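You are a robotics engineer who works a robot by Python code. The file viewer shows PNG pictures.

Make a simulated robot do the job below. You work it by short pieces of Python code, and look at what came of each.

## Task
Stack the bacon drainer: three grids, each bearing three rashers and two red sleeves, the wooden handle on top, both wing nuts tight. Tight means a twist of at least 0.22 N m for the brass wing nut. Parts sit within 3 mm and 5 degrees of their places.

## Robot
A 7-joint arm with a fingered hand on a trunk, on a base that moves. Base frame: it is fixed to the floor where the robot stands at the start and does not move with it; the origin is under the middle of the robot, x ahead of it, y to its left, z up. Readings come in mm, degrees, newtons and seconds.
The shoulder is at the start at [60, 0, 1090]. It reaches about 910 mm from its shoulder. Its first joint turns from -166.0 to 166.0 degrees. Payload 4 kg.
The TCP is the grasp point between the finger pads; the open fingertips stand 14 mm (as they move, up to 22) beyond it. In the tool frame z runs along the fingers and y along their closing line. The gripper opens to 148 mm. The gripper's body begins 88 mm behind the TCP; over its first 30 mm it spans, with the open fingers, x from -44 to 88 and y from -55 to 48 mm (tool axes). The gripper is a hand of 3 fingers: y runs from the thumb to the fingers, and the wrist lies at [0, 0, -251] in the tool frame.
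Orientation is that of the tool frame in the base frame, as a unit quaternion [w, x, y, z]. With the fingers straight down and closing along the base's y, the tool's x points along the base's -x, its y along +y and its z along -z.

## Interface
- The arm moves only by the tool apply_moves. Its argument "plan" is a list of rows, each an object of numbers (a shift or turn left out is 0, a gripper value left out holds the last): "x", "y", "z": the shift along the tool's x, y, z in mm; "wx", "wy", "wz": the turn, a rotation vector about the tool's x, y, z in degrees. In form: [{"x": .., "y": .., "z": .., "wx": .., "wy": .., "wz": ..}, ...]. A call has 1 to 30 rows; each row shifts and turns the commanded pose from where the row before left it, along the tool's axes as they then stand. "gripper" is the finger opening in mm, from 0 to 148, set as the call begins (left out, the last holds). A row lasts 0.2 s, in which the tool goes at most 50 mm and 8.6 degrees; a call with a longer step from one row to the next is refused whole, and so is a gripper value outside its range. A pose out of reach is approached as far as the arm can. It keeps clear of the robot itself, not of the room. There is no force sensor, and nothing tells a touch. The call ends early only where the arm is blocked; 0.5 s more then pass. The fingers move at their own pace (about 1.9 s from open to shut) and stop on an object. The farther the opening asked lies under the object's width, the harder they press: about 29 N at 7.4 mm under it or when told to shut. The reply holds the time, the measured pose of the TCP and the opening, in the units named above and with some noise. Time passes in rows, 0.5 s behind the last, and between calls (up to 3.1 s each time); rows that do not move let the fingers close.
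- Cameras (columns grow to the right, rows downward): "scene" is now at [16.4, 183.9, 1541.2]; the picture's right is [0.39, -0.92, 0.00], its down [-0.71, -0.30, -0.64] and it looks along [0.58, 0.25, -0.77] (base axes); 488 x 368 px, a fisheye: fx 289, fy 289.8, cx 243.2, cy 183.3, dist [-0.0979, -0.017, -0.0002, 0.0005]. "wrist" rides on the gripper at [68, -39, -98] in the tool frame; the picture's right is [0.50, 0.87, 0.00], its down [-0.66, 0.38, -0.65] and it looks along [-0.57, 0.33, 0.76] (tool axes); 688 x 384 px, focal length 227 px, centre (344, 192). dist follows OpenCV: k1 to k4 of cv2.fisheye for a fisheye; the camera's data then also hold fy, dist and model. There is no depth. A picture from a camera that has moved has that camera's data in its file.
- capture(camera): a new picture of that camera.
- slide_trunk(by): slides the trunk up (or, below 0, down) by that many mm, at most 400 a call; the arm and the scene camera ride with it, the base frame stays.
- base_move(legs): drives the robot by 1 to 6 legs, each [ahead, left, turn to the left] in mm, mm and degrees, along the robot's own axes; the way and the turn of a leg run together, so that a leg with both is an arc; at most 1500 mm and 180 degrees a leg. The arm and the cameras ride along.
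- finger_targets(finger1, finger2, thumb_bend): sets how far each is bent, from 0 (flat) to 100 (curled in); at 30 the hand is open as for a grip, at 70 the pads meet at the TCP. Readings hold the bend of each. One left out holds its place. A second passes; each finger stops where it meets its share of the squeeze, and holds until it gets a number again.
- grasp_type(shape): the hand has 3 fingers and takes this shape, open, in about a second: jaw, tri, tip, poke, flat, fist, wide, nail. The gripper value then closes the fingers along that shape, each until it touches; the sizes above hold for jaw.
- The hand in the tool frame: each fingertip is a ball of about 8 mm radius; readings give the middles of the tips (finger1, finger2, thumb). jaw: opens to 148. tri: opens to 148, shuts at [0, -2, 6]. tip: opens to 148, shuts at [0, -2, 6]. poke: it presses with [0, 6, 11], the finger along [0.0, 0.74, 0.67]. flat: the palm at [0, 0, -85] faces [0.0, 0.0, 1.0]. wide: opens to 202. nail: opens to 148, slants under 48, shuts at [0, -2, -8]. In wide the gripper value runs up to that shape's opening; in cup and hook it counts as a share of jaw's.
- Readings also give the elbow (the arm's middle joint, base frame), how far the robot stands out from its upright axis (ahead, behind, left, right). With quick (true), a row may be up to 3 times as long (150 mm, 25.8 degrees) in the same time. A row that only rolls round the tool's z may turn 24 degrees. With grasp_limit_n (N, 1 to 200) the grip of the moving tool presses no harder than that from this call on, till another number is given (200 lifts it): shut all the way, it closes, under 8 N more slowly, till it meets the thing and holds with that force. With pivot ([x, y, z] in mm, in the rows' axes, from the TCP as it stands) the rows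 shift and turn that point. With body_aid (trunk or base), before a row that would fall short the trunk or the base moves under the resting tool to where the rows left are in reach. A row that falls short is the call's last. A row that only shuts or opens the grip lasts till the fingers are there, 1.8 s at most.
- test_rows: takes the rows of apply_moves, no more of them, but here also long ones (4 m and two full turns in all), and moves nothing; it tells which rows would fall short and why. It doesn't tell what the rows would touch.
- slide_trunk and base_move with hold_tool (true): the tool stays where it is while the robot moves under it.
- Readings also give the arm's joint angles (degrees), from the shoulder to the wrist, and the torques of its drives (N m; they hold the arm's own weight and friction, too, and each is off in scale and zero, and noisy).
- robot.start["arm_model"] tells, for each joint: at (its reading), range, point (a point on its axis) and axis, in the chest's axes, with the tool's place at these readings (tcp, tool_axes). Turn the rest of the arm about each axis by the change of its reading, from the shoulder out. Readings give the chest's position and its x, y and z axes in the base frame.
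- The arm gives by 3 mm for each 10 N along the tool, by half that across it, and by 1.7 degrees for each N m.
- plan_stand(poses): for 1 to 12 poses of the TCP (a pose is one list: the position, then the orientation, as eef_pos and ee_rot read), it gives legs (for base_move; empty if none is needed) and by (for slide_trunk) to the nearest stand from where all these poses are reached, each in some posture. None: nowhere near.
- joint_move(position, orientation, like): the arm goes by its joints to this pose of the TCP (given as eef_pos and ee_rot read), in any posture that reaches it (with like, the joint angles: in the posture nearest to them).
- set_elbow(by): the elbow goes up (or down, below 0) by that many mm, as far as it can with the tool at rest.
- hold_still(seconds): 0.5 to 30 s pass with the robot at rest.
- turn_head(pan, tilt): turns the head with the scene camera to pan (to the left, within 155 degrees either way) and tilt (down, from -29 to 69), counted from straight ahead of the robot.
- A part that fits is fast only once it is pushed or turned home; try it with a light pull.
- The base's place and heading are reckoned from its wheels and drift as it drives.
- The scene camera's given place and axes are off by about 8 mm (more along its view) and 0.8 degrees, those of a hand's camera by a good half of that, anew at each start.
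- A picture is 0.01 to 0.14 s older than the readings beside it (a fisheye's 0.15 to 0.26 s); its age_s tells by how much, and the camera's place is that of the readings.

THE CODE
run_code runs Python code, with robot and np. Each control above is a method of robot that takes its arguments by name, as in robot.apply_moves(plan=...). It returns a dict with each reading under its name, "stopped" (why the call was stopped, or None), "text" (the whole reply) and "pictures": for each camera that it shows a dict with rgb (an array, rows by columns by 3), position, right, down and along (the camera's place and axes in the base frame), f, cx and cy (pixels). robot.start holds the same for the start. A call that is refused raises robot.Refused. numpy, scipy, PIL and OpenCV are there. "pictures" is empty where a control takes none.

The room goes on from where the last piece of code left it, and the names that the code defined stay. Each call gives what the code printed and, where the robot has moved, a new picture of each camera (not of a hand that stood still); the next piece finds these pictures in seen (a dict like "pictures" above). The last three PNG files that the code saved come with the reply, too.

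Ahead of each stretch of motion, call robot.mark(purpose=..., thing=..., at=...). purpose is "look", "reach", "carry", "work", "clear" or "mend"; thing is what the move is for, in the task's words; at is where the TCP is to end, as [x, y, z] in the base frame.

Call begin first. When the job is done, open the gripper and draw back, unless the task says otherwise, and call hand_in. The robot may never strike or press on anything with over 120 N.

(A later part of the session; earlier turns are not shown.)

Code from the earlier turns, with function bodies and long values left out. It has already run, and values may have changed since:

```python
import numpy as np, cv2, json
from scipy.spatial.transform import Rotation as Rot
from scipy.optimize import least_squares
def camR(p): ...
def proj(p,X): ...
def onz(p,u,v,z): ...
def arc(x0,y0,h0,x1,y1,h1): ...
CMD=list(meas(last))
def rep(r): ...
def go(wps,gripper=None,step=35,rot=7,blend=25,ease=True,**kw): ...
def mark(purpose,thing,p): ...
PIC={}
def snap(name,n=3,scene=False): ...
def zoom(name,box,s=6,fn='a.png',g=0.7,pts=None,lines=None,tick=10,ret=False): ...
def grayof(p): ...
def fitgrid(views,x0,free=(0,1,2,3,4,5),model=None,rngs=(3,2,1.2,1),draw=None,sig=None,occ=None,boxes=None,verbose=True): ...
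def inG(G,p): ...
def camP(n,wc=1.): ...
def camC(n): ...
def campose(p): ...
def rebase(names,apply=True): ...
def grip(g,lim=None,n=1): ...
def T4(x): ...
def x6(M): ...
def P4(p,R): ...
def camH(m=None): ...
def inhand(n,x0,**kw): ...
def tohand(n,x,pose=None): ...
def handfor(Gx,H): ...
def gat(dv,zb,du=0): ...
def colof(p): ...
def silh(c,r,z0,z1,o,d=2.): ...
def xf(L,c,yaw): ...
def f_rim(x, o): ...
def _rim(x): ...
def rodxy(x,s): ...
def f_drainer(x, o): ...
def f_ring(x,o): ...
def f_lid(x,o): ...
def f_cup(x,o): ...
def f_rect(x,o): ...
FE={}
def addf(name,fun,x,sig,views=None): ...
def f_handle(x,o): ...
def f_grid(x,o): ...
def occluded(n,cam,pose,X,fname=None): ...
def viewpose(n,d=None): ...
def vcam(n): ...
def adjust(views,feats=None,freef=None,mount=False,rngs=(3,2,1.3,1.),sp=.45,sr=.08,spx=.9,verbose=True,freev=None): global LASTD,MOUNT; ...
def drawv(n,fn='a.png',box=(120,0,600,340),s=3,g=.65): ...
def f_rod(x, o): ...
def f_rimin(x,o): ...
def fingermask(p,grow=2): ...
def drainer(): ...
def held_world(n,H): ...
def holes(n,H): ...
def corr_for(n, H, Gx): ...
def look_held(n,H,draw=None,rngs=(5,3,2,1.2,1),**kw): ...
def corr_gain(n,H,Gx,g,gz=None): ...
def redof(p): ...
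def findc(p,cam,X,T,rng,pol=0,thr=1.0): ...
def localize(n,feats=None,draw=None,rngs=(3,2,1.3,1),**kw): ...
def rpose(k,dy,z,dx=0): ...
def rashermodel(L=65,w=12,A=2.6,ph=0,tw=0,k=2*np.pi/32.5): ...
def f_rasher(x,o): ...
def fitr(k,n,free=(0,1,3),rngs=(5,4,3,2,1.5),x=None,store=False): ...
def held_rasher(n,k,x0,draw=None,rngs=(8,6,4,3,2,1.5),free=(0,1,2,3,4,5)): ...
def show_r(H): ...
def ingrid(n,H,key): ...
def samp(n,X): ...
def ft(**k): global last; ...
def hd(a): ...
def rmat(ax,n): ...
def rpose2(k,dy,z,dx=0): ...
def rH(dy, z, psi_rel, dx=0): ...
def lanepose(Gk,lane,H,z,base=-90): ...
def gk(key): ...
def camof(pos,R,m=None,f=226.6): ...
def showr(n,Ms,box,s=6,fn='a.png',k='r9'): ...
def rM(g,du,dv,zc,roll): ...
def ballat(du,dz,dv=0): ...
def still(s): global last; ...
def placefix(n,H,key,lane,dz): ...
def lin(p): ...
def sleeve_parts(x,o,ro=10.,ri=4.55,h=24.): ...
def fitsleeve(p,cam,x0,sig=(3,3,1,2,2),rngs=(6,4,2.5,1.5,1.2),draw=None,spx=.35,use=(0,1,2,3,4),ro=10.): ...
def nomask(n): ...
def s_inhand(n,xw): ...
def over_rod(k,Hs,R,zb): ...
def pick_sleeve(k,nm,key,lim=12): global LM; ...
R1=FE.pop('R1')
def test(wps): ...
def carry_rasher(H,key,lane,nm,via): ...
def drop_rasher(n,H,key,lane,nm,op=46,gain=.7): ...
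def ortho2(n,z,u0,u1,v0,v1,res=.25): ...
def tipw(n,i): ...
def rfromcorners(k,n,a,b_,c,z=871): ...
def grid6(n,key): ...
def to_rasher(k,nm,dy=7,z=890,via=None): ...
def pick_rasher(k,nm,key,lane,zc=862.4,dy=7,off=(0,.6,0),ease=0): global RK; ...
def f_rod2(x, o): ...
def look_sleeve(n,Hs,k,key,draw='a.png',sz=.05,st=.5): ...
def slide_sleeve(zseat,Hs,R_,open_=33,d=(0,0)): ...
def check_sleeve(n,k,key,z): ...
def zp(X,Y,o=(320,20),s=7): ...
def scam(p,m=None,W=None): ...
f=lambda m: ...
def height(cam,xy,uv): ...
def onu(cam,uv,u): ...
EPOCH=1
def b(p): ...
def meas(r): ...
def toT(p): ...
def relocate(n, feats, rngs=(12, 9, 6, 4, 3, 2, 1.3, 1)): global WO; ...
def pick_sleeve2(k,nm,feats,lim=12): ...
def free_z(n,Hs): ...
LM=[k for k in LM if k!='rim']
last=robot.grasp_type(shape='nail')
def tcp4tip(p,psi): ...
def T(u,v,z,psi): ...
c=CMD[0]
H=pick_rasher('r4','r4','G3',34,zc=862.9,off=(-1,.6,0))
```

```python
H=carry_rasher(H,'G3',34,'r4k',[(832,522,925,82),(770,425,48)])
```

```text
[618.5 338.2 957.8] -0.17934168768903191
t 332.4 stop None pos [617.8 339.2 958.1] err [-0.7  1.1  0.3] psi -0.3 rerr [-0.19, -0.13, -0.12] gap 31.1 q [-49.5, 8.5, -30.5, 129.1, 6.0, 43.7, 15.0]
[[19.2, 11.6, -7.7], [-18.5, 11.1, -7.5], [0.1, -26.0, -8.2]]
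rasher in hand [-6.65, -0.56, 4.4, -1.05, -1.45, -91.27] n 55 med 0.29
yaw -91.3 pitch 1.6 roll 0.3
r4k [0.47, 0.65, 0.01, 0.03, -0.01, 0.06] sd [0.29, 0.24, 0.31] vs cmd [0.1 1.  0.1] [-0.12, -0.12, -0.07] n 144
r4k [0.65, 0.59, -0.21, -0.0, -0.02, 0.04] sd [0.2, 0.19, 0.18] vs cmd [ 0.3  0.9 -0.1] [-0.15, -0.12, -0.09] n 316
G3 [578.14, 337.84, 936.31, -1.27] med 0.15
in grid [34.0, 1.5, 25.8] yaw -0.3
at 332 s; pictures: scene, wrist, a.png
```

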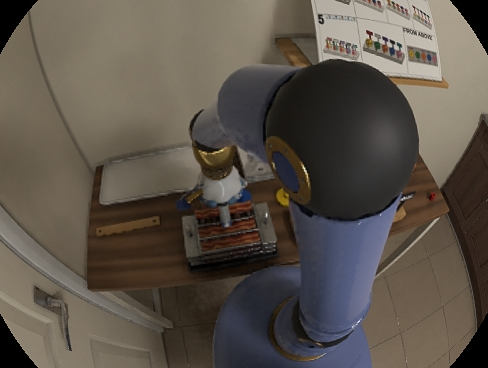

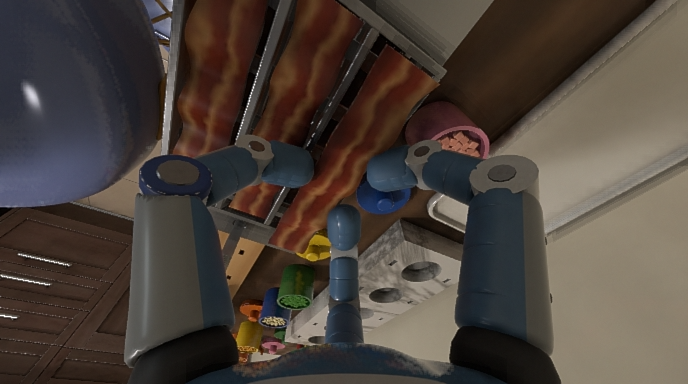

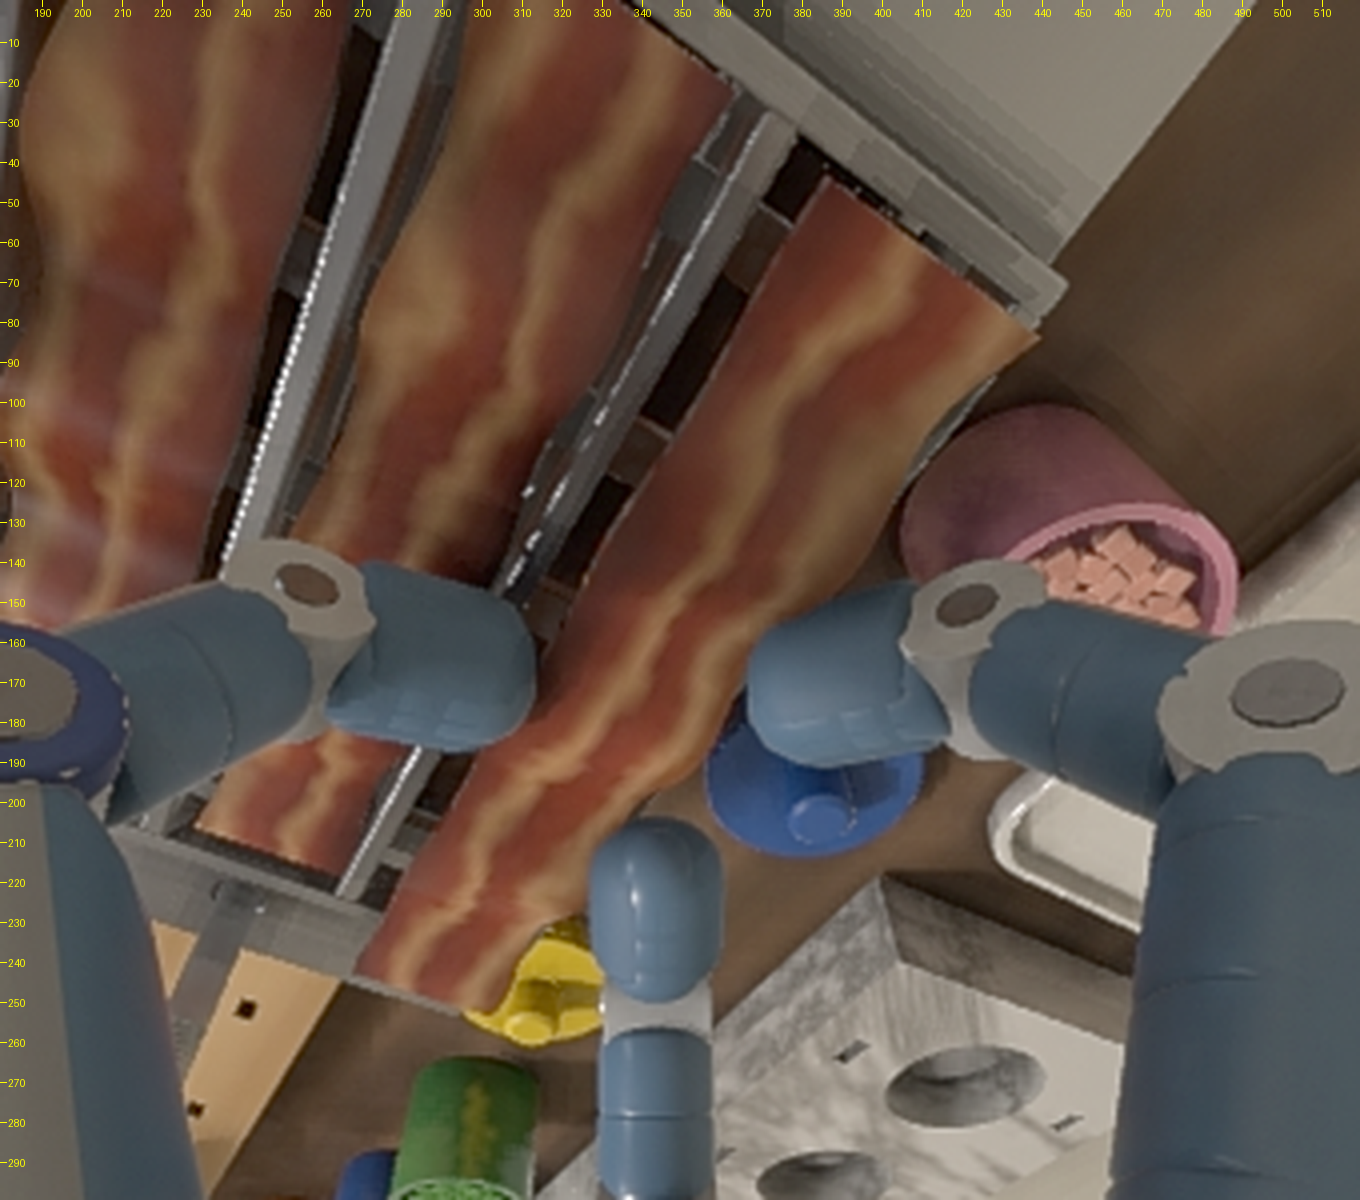

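```python
drop_rasher('r4k',H,'G3',34,'r4l',gain=.7)
```

```text
[618.5 337.2 948.7] [618.5 338.2 957.8]
t 333.4 stop None pos [618.  337.3 949.2] err [-0.4  0.1  0.5] psi -0.3 rerr [-0.16, 0.03, -0.4] gap 31.1 q [-48.6, 9.8, -30.3, 129.6, 7.1, 42.2, 13.5]
[0.41, -7.42, -0.54, -5.28, 0.07, -0.02, -0.02]
t 334.7 stop None pos [618.  337.3 949.3] err [-0.4  0.1  0.6] psi -0.3 rerr [-0.16, 0.03, -0.4] gap 46.6 q [-48.7, 9.8, -30.3, 129.6, 7.1, 42.2, 13.5]
tips [[26.3, 15.4, -8.3], [-26.1, 15.8, -7.8], [0.3, -31.4, -8.1]] [62.0, 62.0, 49.0]
r4l [1.12, -0.07, 0.06, -0.01, -0.02, 0.02] sd [0.05, 0.11, 0.11] vs cmd [ 0.9 -0.1  0.5] [-0.11, -0.0, -0.24] n 466
in grid [34.9  0.3 11.2] -0.5767921558870484
at 335 s; pictures: scene, wrist, a.png
```

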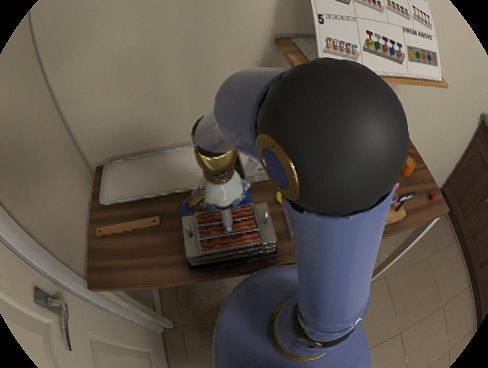

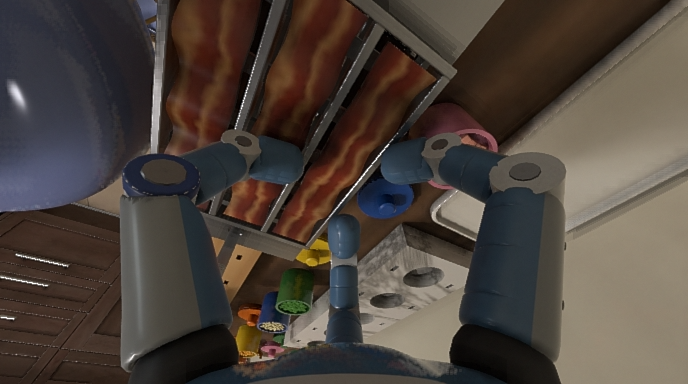

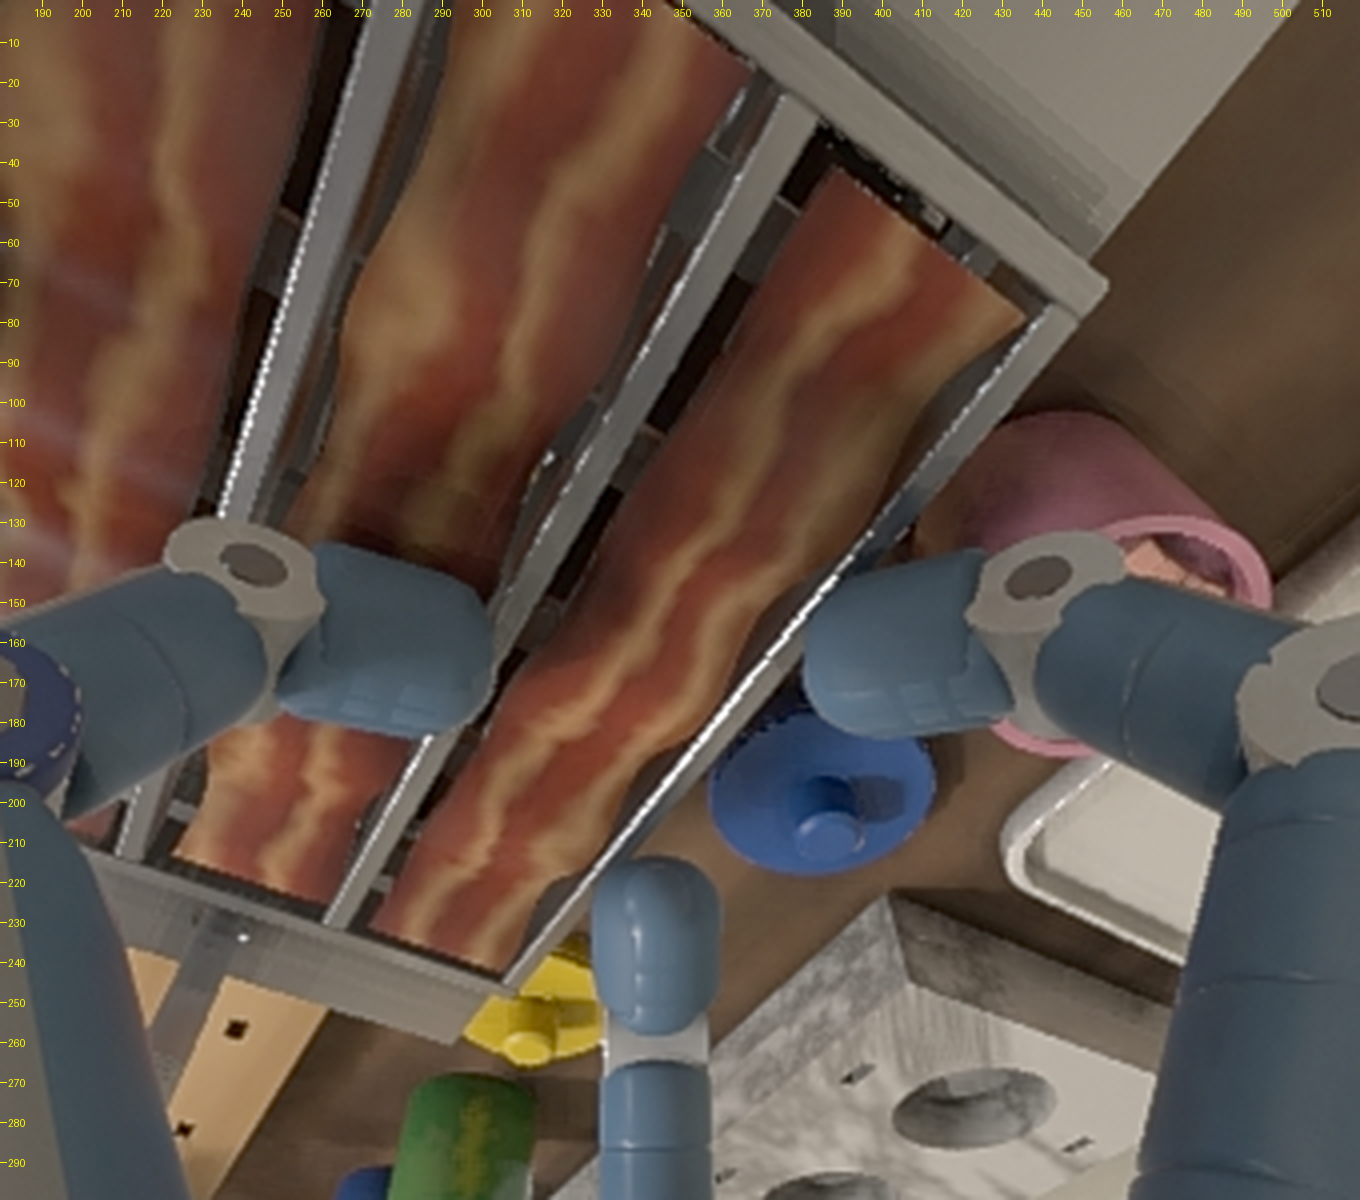

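```python
print(FE['s5']['x'], list(FE.keys()))
zoom('s4a',(440,0,688,200),5,'a.png')
```

```text
[ 545.8 -339.3  884.3   10.     4.5] ['blue', 'yel', 'wood', 'marble', 'mh0', 'mh1', 'mh2', 'mh3', 'handle', 'rodL', 'rodR', 'rim', 'pink', 'rX', 's5', 'G3']
at 335 s; pictures: a.png
```

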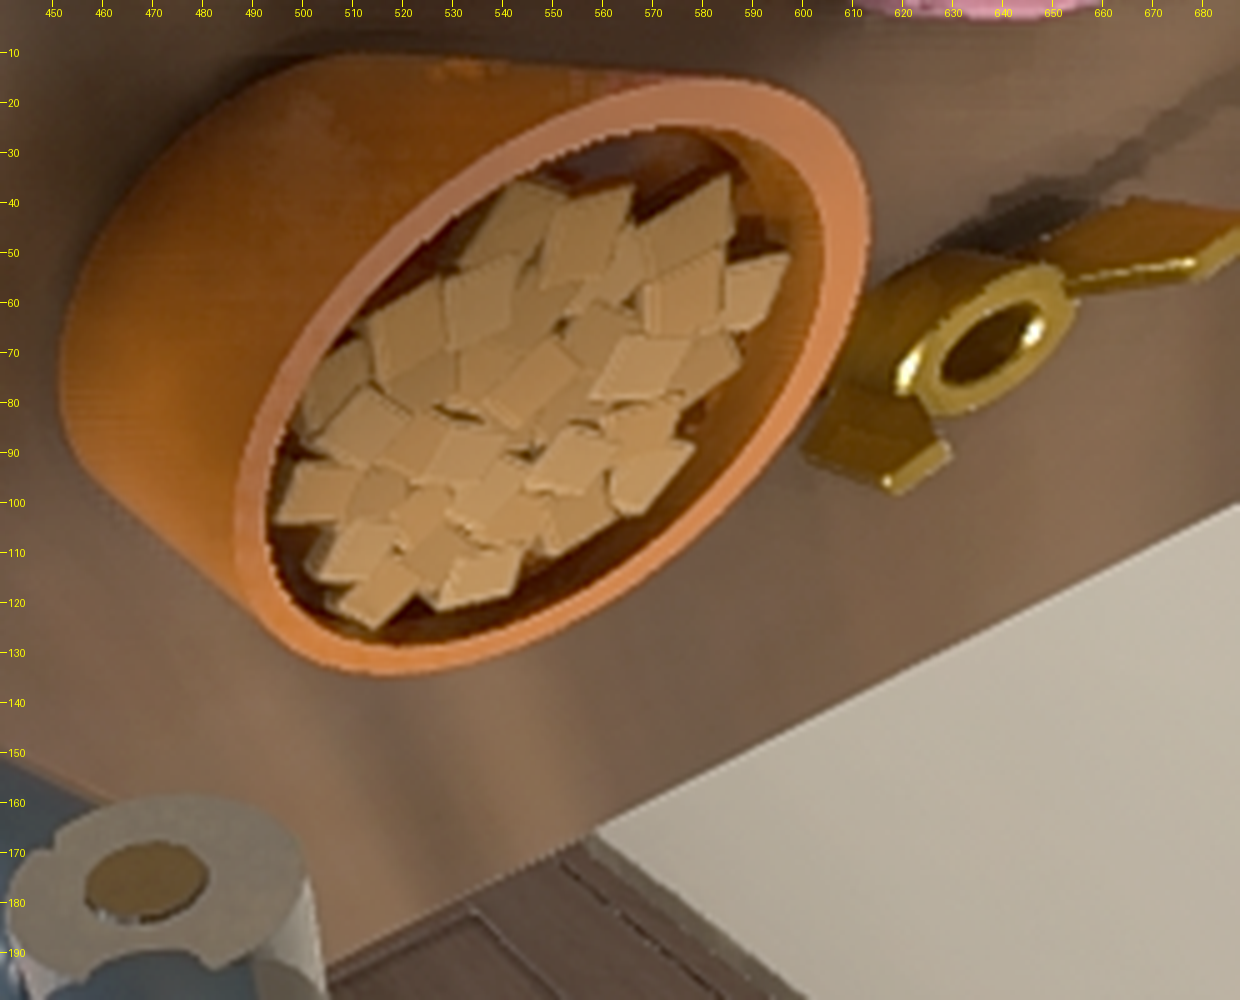

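```python
print(last['text'])
am=robot.start['arm_model']; print(am)
cam=scam(PIC['b1s']); print(cam['position'])
snap('z0',3,scene=True); cam=scam(PIC['z0s'])
for nm,q,z in [('legL top',(157,290),820),('legR top',(440,222),820),('legR foot',(365,283),0)]: print(nm,onz(cam,*q,z))
zoom('z0s',(0,0,488,368),3,'a.png')
```

```text
t: 334.7
eef_pos: [435.0, 555.6, 949.3]
ee_rot: [0.001, 0.552, 0.834, -0.001]
finger_gap: 46.6
shape: nail
bend: [62.0, 62.0, 49.0]
fingertips: [[26.3, 15.4, -8.3], [-26.1, 15.8, -7.8], [0.3, -31.4, -8.1]]
joint angles: [-48.7, 9.8, -30.3, 129.6, 7.1, 42.2, 13.5]
joint torques: [0.37, -7.52, -0.58, -5.17, 0.04, 0.04, 0.02]
elbow: [240.0, 406.5, 1413.7]
joints allow a turn about the tool's z of: [210.0, -190.0]
trunk travel left (down, up): [-524.0, 66.0]
robot x, y, heading: [141.7, 308.7, 23.1]
stands out: [421.0, 347.0, 324.0, 311.0]
chest position: [141.4, 306.4, 1088.6]
chest axes: [[0.9203, 0.3912, 0.0], [-0.3912, 0.9203, -0.0001], [0.0, 0.0001, 1.0]]
head pan, tilt: [-12.0, 55.0]
{'at': [-55.03, -0.03, -10.71, 94.83, -0.03, 85.2, -45.7], 'range': [[-164.0, 164.0], [-84.0, 118.0], [-147.0, 147.0], [2.0, 147.0], [-164.0, 164.0], [-115.0, 115.0], [-172.0, 172.0]], 'point': [[60.0, -0.1, -161.7], [60.0, -0.1, 0.2], [60.0, -0.2, 101.2], [86.0, 25.2, 336.8], [162.0, 99.4, 364.5], [318.8, 252.5, 346.1], [318.8, 252.5, 276.1]], 'axis': [[0.0, 0.0001, -1.0], [-0.8194, 0.5732, 0.0001], [-0.0003, -0.0005, 1.0], [-0.6986, 0.7155, 0.0002], [0.713, 0.6962, -0.0837], [-0.6986, 0.7155, -0.0003], [0.0002, -0.0002, -1.0]], 'slides': [False, False, False, False, False, False, False], 'tcp': [318.9, 252.4, 95.4], 'tool_axes': [[-1.0, -0.0002, -0.0002], [-0.0002, 1.0, -0.0002], [0.0002, -0.0002, -1.0]]}
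[ 277.5  358.3 1536.1]
legL top [494.8 553.8 820. ]
legR top [ 461.1 -374.6  820. ]
legR foot [ 493.6 -395.9    0. ]
at 335 s; pictures: a.png
```

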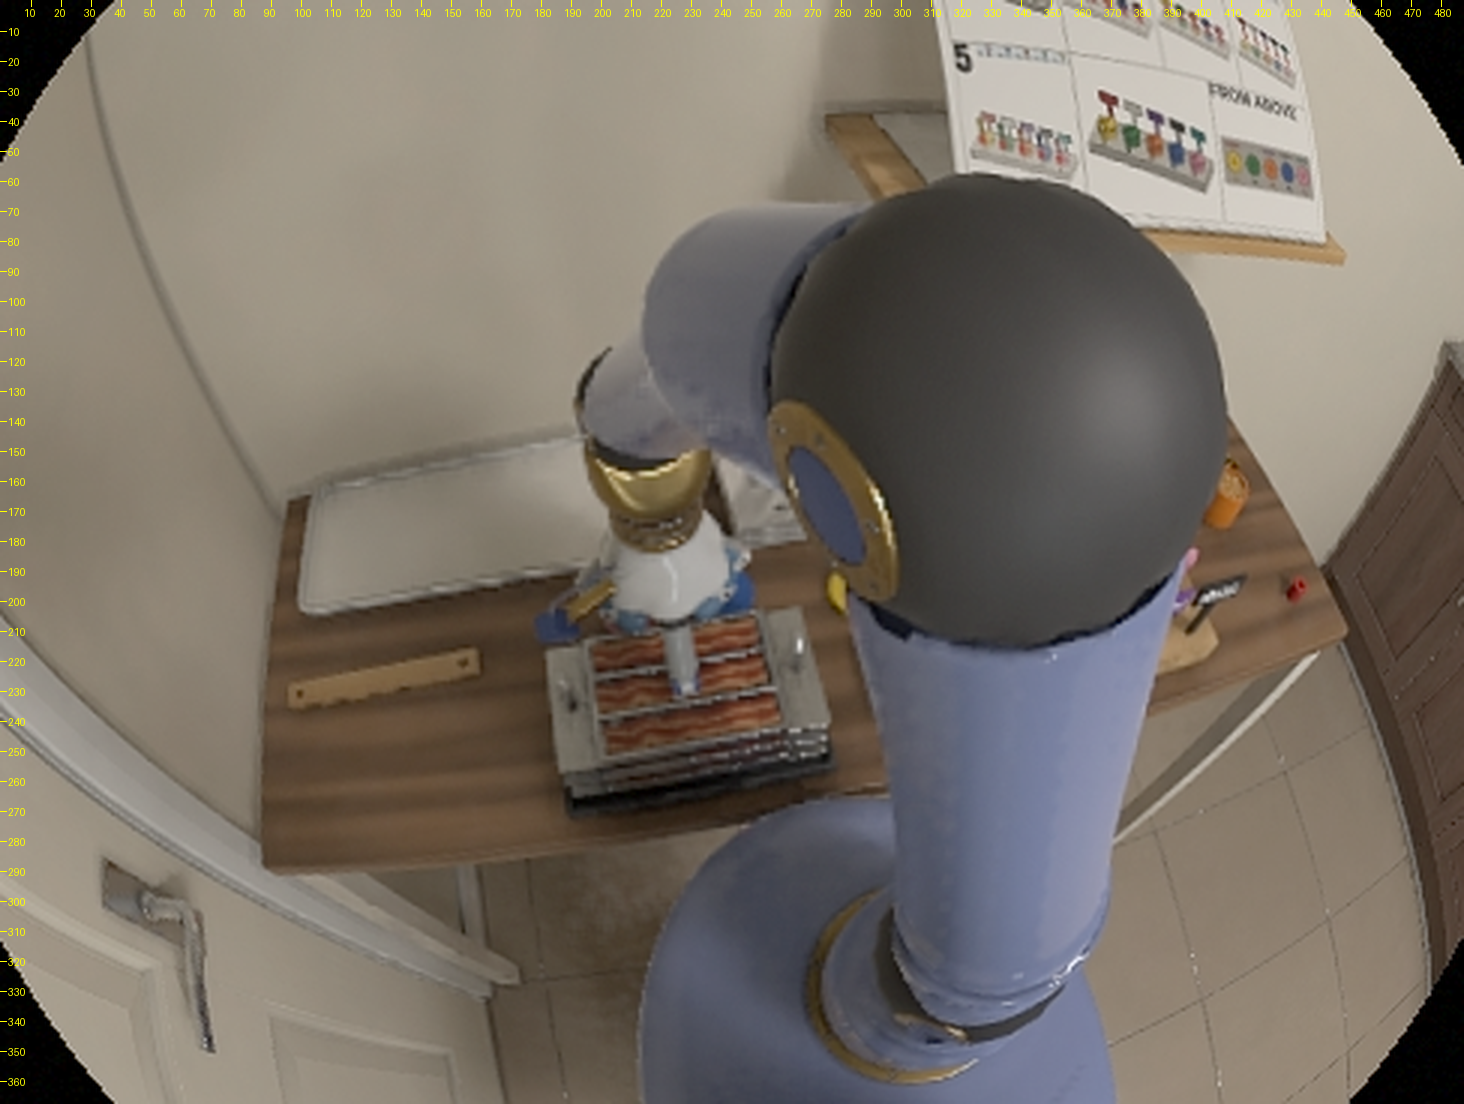

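```python
cam=scam(PIC['z0s'])
for z in (950,900,850,800,700):
    P=np.array([onz(cam,*q,z) for q in [(213,345),(220,310),(240,283),(262,271),(285,266),(371,350)]])
    s=least_squares(lambda x: np.hypot(P[:,0]-x[0],P[:,1]-x[1])-x[2],[250,226,150]); print(z,s.x,np.round(s.fun,1))
def b2m(p): # base -> map
    return np.linalg.solve(np.column_stack([b(e)-b((0,0,0)) for e in np.eye(3)]),np.array(p,float)-b((0,0,0)))
def fk(q,chest=None,axes=None):
    chest=np.array(last['chest position'] if chest is None else chest); A=np.array(last['chest axes'] if axes is None else axes).T
    pts=np.array(am['point']+[am['tcp']],float); ax=np.array(am['axis'],float); Rt=np.array(am['tool_axes']).T
    for i in range(7):
        R=Rot.from_rotvec(ax[i]/np.linalg.norm(ax[i])*np.radians(q[i]-am['at'][i])).as_matrix()
        pts[i+1:]=(pts[i+1:]-pts[i])@R.T+pts[i]; ax[i+1:]=ax[i+1:]@R.T; Rt=R@Rt
    return np.array([b2m(chest+A@p) for p in pts])
P=fk(last['joint angles']); print(P, b2m(last['elbow']), b2m(last['chest position']))
print(np.linalg.norm(np.diff(P,axis=0),axis=1))
# link radii from the picture
for nm,i,pa,pb in [('elbow',3,(256,130),(408,140)),('wrist',5,(191,130),(232,130))]:
    da=onz(cam,*pa,0)-cam['position']; db=onz(cam,*pb,0)-cam['position']; a=np.arccos(da@db/np.linalg.norm(da)/np.linalg.norm(db)); print(nm,np.sin(a/2)*np.linalg.norm(P[i]-cam['position']),proj(cam,P[i:i+1]))
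```

```text
950 [286.5 252.3 172.9] [-1.7  0.1  3.5  0.7 -3.2  0.6]
900 [287.3 243.2 187.6] [-1.9  0.1  3.8  0.7 -3.4  0.7]
850 [288.  234.1 202.4] [-2.   0.1  4.1  0.8 -3.7  0.7]
800 [288.8 225.1 217.1] [-2.1  0.1  4.4  0.9 -4.   0.8]
700 [290.3 206.9 246.6] [-2.4  0.1  5.   1.  -4.5  0.9]
[[ 309.8  224.1  926.9]
 [ 309.8  224.2 1088.8]
 [ 321.3  237.  1188.3]
 [ 382.2  278.  1415.1]
 [ 475.   304.3 1362.6]
 [ 618.8  337.5 1199.6]
 [ 618.8  337.3 1129.6]
 [ 618.6  336.7  948.9]] [ 380.   277.5 1413.7] [ 249.8  224.5 1088.6]
[161.9 101.  238.4 109.8 219.9  70.  180.7]
elbow 48.27314836864615 [[337.  138.1]]
wrist 34.04548872298504 [[213.7 135.6]]
at 335 s; pictures: none, as the robot has not moved
```

```python
def ray(cam,q):
    d=onz(cam,*q,cam['position'][2]-100)-cam['position']; return cam['position'],d/np.linalg.norm(d)
R1=[ray(cam,q) for q in [(213,345),(220,310),(240,283),(262,271),(285,266),(371,350)]]
cw=vcam('r5l'); R2=[ray(cw,q) for q in [(211,3),(229,40),(240,80),(244,115)]]
cw=vcam('r4l'); R2+=[ray(cw,q) for q in [(140,10),(153,50),(155,100),(60,210),(20,211)]]
def dist(c,o,d): w=c-o; return np.linalg.norm(w-(w@d)*d)
s=least_squares(lambda x:[dist(x[:3],o,d)-x[3] for o,d in R1+R2],[270,225,780,200]); print(s.x,np.round(s.fun,1))
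for o,d in R2:
    t=(s.x[:3]-o)@d; print(o+t*d)
for q in [(88,290),(230,277),(382,238),(448,210)]: print(onz(cam,*q,845))
```

```text
Traceback (most recent call last):
  File "code192", line 3, in <module>
    R1=[ray(cam,q) for q in [(213,345),(220,310),(240,283),(262,271),(285,266),(371,350)]]
        ~~~^^^^^^^
  File "code192", line 2, in ray
    d=onz(cam,*q,cam['position'][2]-100)-cam['position']; return cam['position'],d/np.linalg.norm(d)
      ~~~^^^^^^^^^^^^^^^^^^^^^^^^^^^^^^^
  File "code2", line 21, in onz
    o,d=ray(p,u,v); return o+d*(z-o[2])/d[2]
        ~~~^^^^^^^
TypeError: ray() takes 2 positional arguments but 3 were given
at 335 s; pictures: none, as the robot has not moved
```

```python
import linecache,re
def ray(p,u,v):
    if p.get('model')=='fisheye':
        K=np.array([[p['f'],0,p['cx']],[0,p['fy'],p['cy']],[0,0,1.]])
        xy=cv2.fisheye.undistortPoints(np.array([[[u,v]]],float),K,np.array(p['dist'],float))[0,0]
    else: xy=[(u-p['cx'])/p['f'],(v-p['cy'])/p['f']]
    d=camR(p)@np.array([xy[0],xy[1],1.]); return np.array(p['position'],float),d/np.linalg.norm(d)
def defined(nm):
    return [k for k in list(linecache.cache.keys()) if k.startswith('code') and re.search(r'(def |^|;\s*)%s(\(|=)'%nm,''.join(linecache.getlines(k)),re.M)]
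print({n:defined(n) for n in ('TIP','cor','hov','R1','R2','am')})
RA=[ray(cam,*q) for q in [(213,345),(220,310),(240,283),(262,271),(285,266),(371,350)]]
cw=vcam('r5l'); RB=[ray(cw,*q) for q in [(211,3),(229,40),(240,80),(244,115)]]
cw=vcam('r4l'); RB+=[ray(cw,*q) for q in [(140,10),(153,50),(155,100),(60,210),(20,211)]]
def raydist(c,o,d): w=c-o; return np.linalg.norm(w-(w@d)*d)
s=least_squares(lambda x:[raydist(x[:3],o,d)-x[3] for o,d in RA+RB],[270,225,780,200]); print(s.x,np.round(s.fun,1))
for o,d in RB:
    t=(s.x[:3]-o)@d; print(o+t*d)
for q in [(88,290),(230,277),(382,238),(448,210)]: print(onz(cam,*q,845))
```

```text
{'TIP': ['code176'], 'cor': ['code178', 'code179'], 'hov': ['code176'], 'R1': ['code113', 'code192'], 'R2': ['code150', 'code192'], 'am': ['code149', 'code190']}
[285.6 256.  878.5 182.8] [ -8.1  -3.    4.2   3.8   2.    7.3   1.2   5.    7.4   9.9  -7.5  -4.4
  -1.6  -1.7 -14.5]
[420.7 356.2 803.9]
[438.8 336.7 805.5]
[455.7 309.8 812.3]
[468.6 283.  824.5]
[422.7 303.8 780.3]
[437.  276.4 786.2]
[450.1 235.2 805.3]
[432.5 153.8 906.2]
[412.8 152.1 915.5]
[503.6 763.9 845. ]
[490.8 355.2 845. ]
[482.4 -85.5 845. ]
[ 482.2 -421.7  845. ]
at 335 s; pictures: none, as the robot has not moved
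```

```python
c=CMD[0].copy()
mark('clear','rasher',(606,322,1030))
r=go([(c+[0,0,30],None),((606,322,1030),-8)],step=36,blend=12)
mark('reach','red sleeve',(545.8,-339.3,881))
last=robot.grasp_type(shape='jaw'); rep(last)
e0=meas(last)[0]-CMD[0]
x0,y0,h0=last['robot x, y, heading']; tgt=b((246,92,0)); print(x0,y0,h0,tgt)
last=robot.base_move(legs=[arc(x0,y0,h0,tgt[0],tgt[1],h0)]); print(last['text']); EPOCH+=1
CMD[0],CMD[1]=meas(last); CMD[0]=CMD[0]-e0; rep(last)
snap('b2',4,scene=True); relocate('b2',LM+['G3']); drawv('b2','a.png'); zoom('b2s',(0,0,488,368),3,'b.png')
```

```text
t 336.0 stop None pos [ 605.6  320.5 1031.6] err [-0.4 -1.5  1.6] psi -8.0 rerr [-0.1, -0.06, -0.03] gap 47.1 q [-49.8, -3.4, -30.3, 125.7, -2.2, 57.3, 28.6]
t 336.9 stop None pos [ 604.9  321.1 1032.5] err [-1.1 -0.9  2.5] psi -8.0 rerr [-0.1, -0.06, -0.03] gap 142.6 q [-49.8, -3.3, -30.3, 125.7, -2.2, 57.2, 28.5]
141.7 308.7 23.1 [190.3 183.2   0. ]
t: 338.7
eef_pos: [477.8, 412.6, 1031.3]
ee_rot: [0.001, 0.606, 0.795, 0.0]
finger_gap: 147.4
shape: jaw
bend: [30.0, 30.0, 30.0]
fingertips: [[70.2, 41.2, 6.2], [-70.8, 41.1, 5.8], [-0.1, -83.3, 5.8]]
joint angles: [-49.8, -3.4, -30.3, 125.7, -2.1, 57.2, 28.5]
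joint torques: [0.3, -4.84, 0.26, -6.03, 0.01, 0.04, 0.06]
elbow: [267.1, 213.5, 1429.5]
trunk travel left (down, up): [-524.0, 66.0]
robot x, y, heading: [189.2, 181.1, 23.0]
stands out: [417.0, 344.0, 324.0, 318.0]
chest position: [189.2, 182.2, 1087.9]
chest axes: [[0.9196, 0.3928, 0.0], [-0.3928, 0.9196, -0.0003], [-0.0001, 0.0002, 1.0]]
head pan, tilt: [-12.0, 55.0]
t 338.7 stop None pos [ 600.8  189.  1031.3] err [-1.1 -0.9  2.5] psi -7.9 rerr [0.0, 0.0, 0.0] gap 147.4 q [-49.8, -3.4, -30.3, 125.7, -2.1, 57.2, 28.5]
b2 [1.11, -0.66, -0.32, -0.06, 0.0, -0.05] sd [0.11, 0.1, 0.31] vs cmd [-0.2 -1.4  1.9] [-0.06, 0.01, -0.05] n 581
WO [-0.3 -1.1  0.   0.   0.  -0.1]
at 339 s; pictures: scene, wrist, a.png, b.png
```

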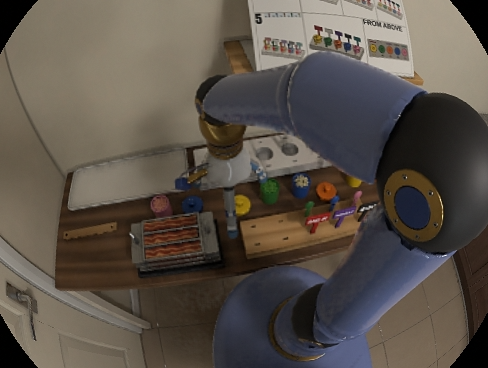

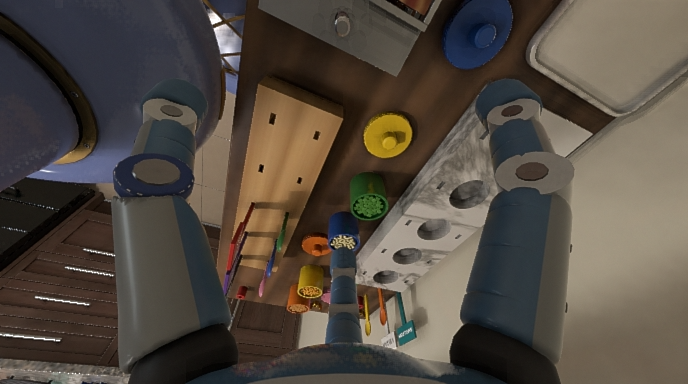

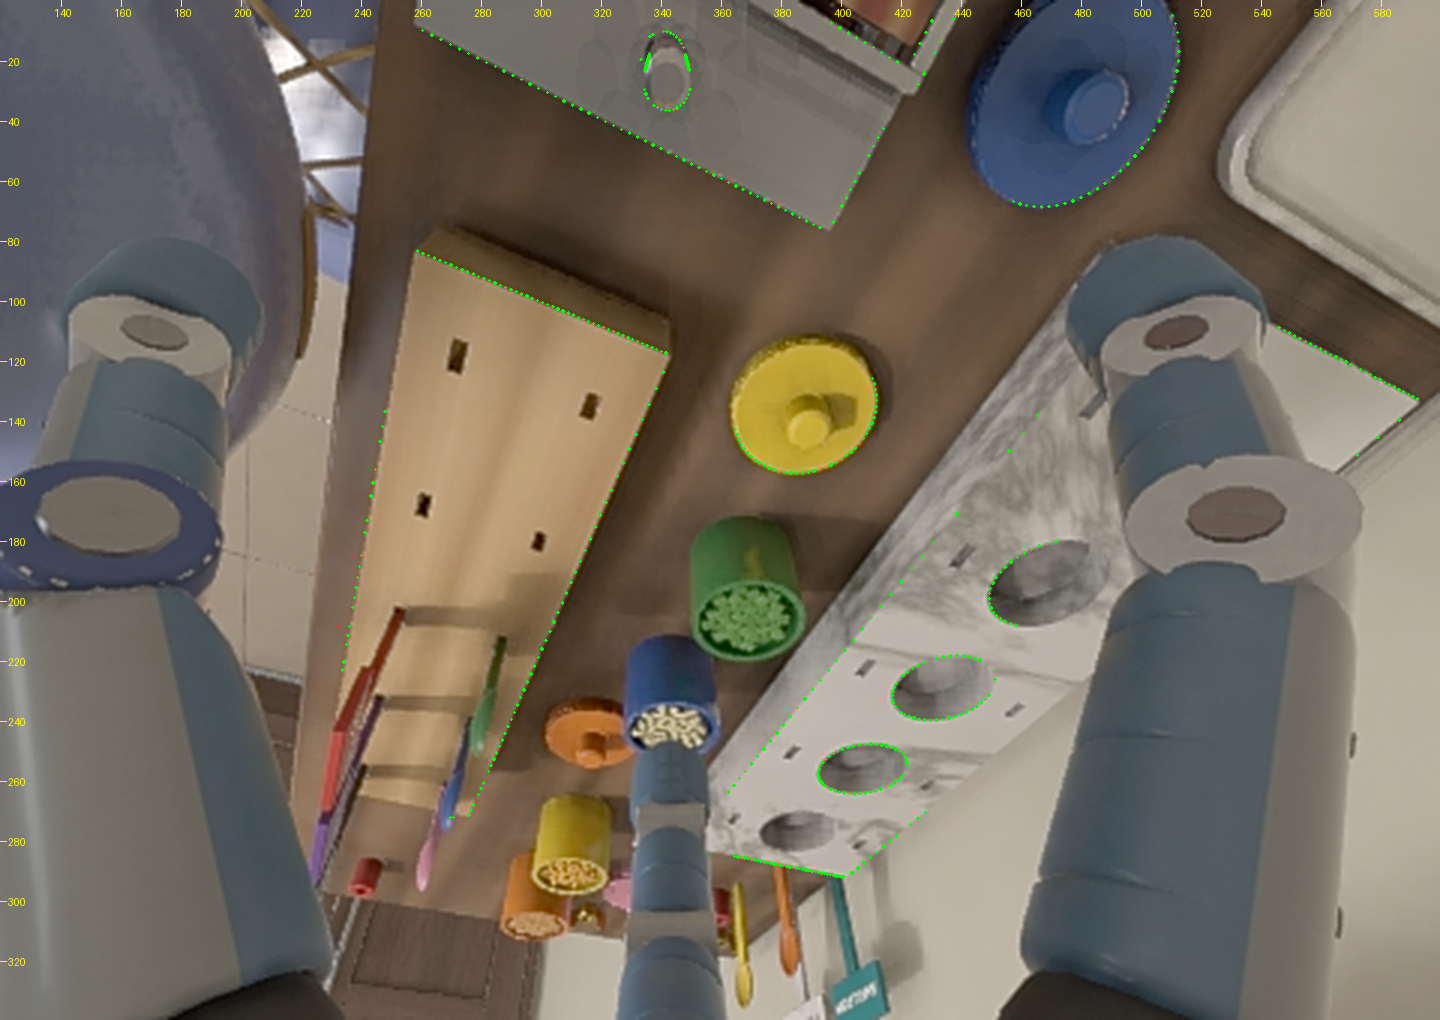

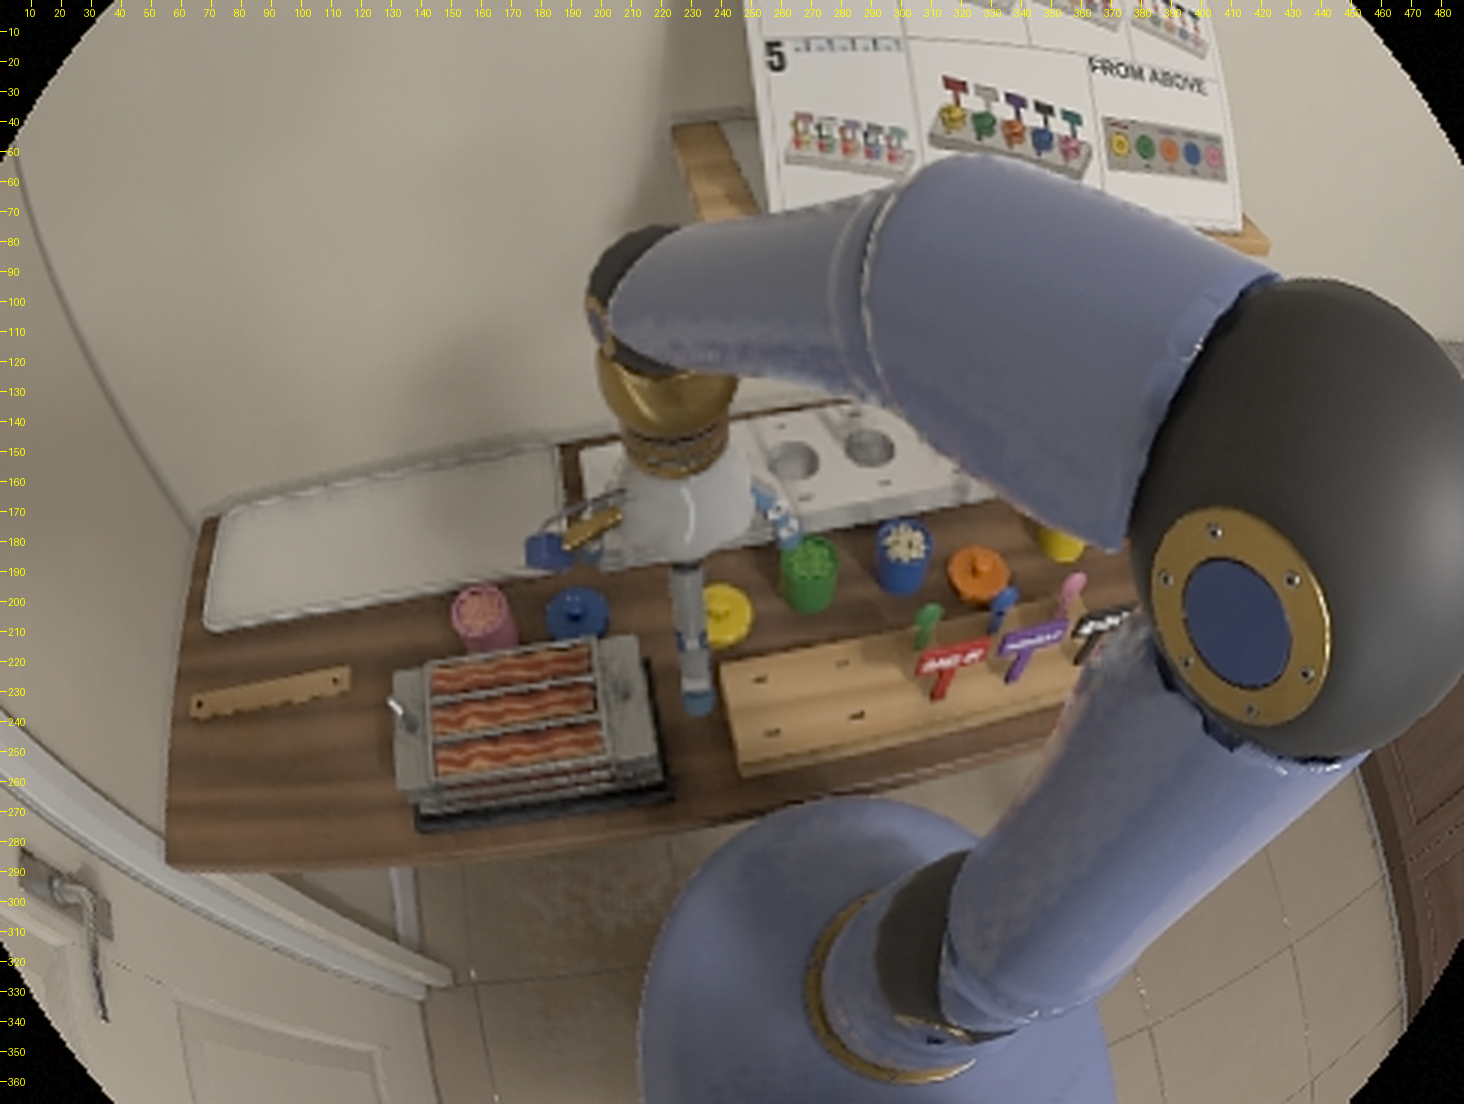

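```python
test([((596,0,1030),10),((578,-215,1030),25),((560,-290,995),28.5),((545.8,-339.3,881),28.5)])
r=go([((596,0,1030),10),((578,-215,1030),25),((560,-290,990),28.5)],step=42,rot=8,blend=30,gripper=33)
snap('s5a',5,scene=True); localize('s5a',feats=LM+['s5']); zoom('s5a',(0,0,688,384),2,'a.png'); zoom('s5a',(380,130,600,320),6,'b.png'); zoom('s5as',(280,60,460,240),7,'c.png')
```

```text
every row is in reach
fingertips at the last pose, as now bent (base frame): [[604.0, -20.0, 878.0], [715.0, -107.0, 878.0], [583.0, -161.0, 878.0]]
t 341.9 stop None pos [ 556.6 -289.1  992.2] err [-3.4  0.9  2.2] psi 28.1 rerr [0.0, 0.0, -0.38] gap 33.7 q [17.5, 32.2, -52.7, 99.5, 28.5, 62.7, -107.9]
s5a [-0.45, -0.5, -0.3, -0.04, 0.04, -0.02] sd [0.28, 0.27, 0.34] vs cmd [-3.  -0.8  1.5] [-0.07, -0.01, -0.26] n 132
at 342 s; pictures: scene, wrist, a.png, b.png, c.png
```

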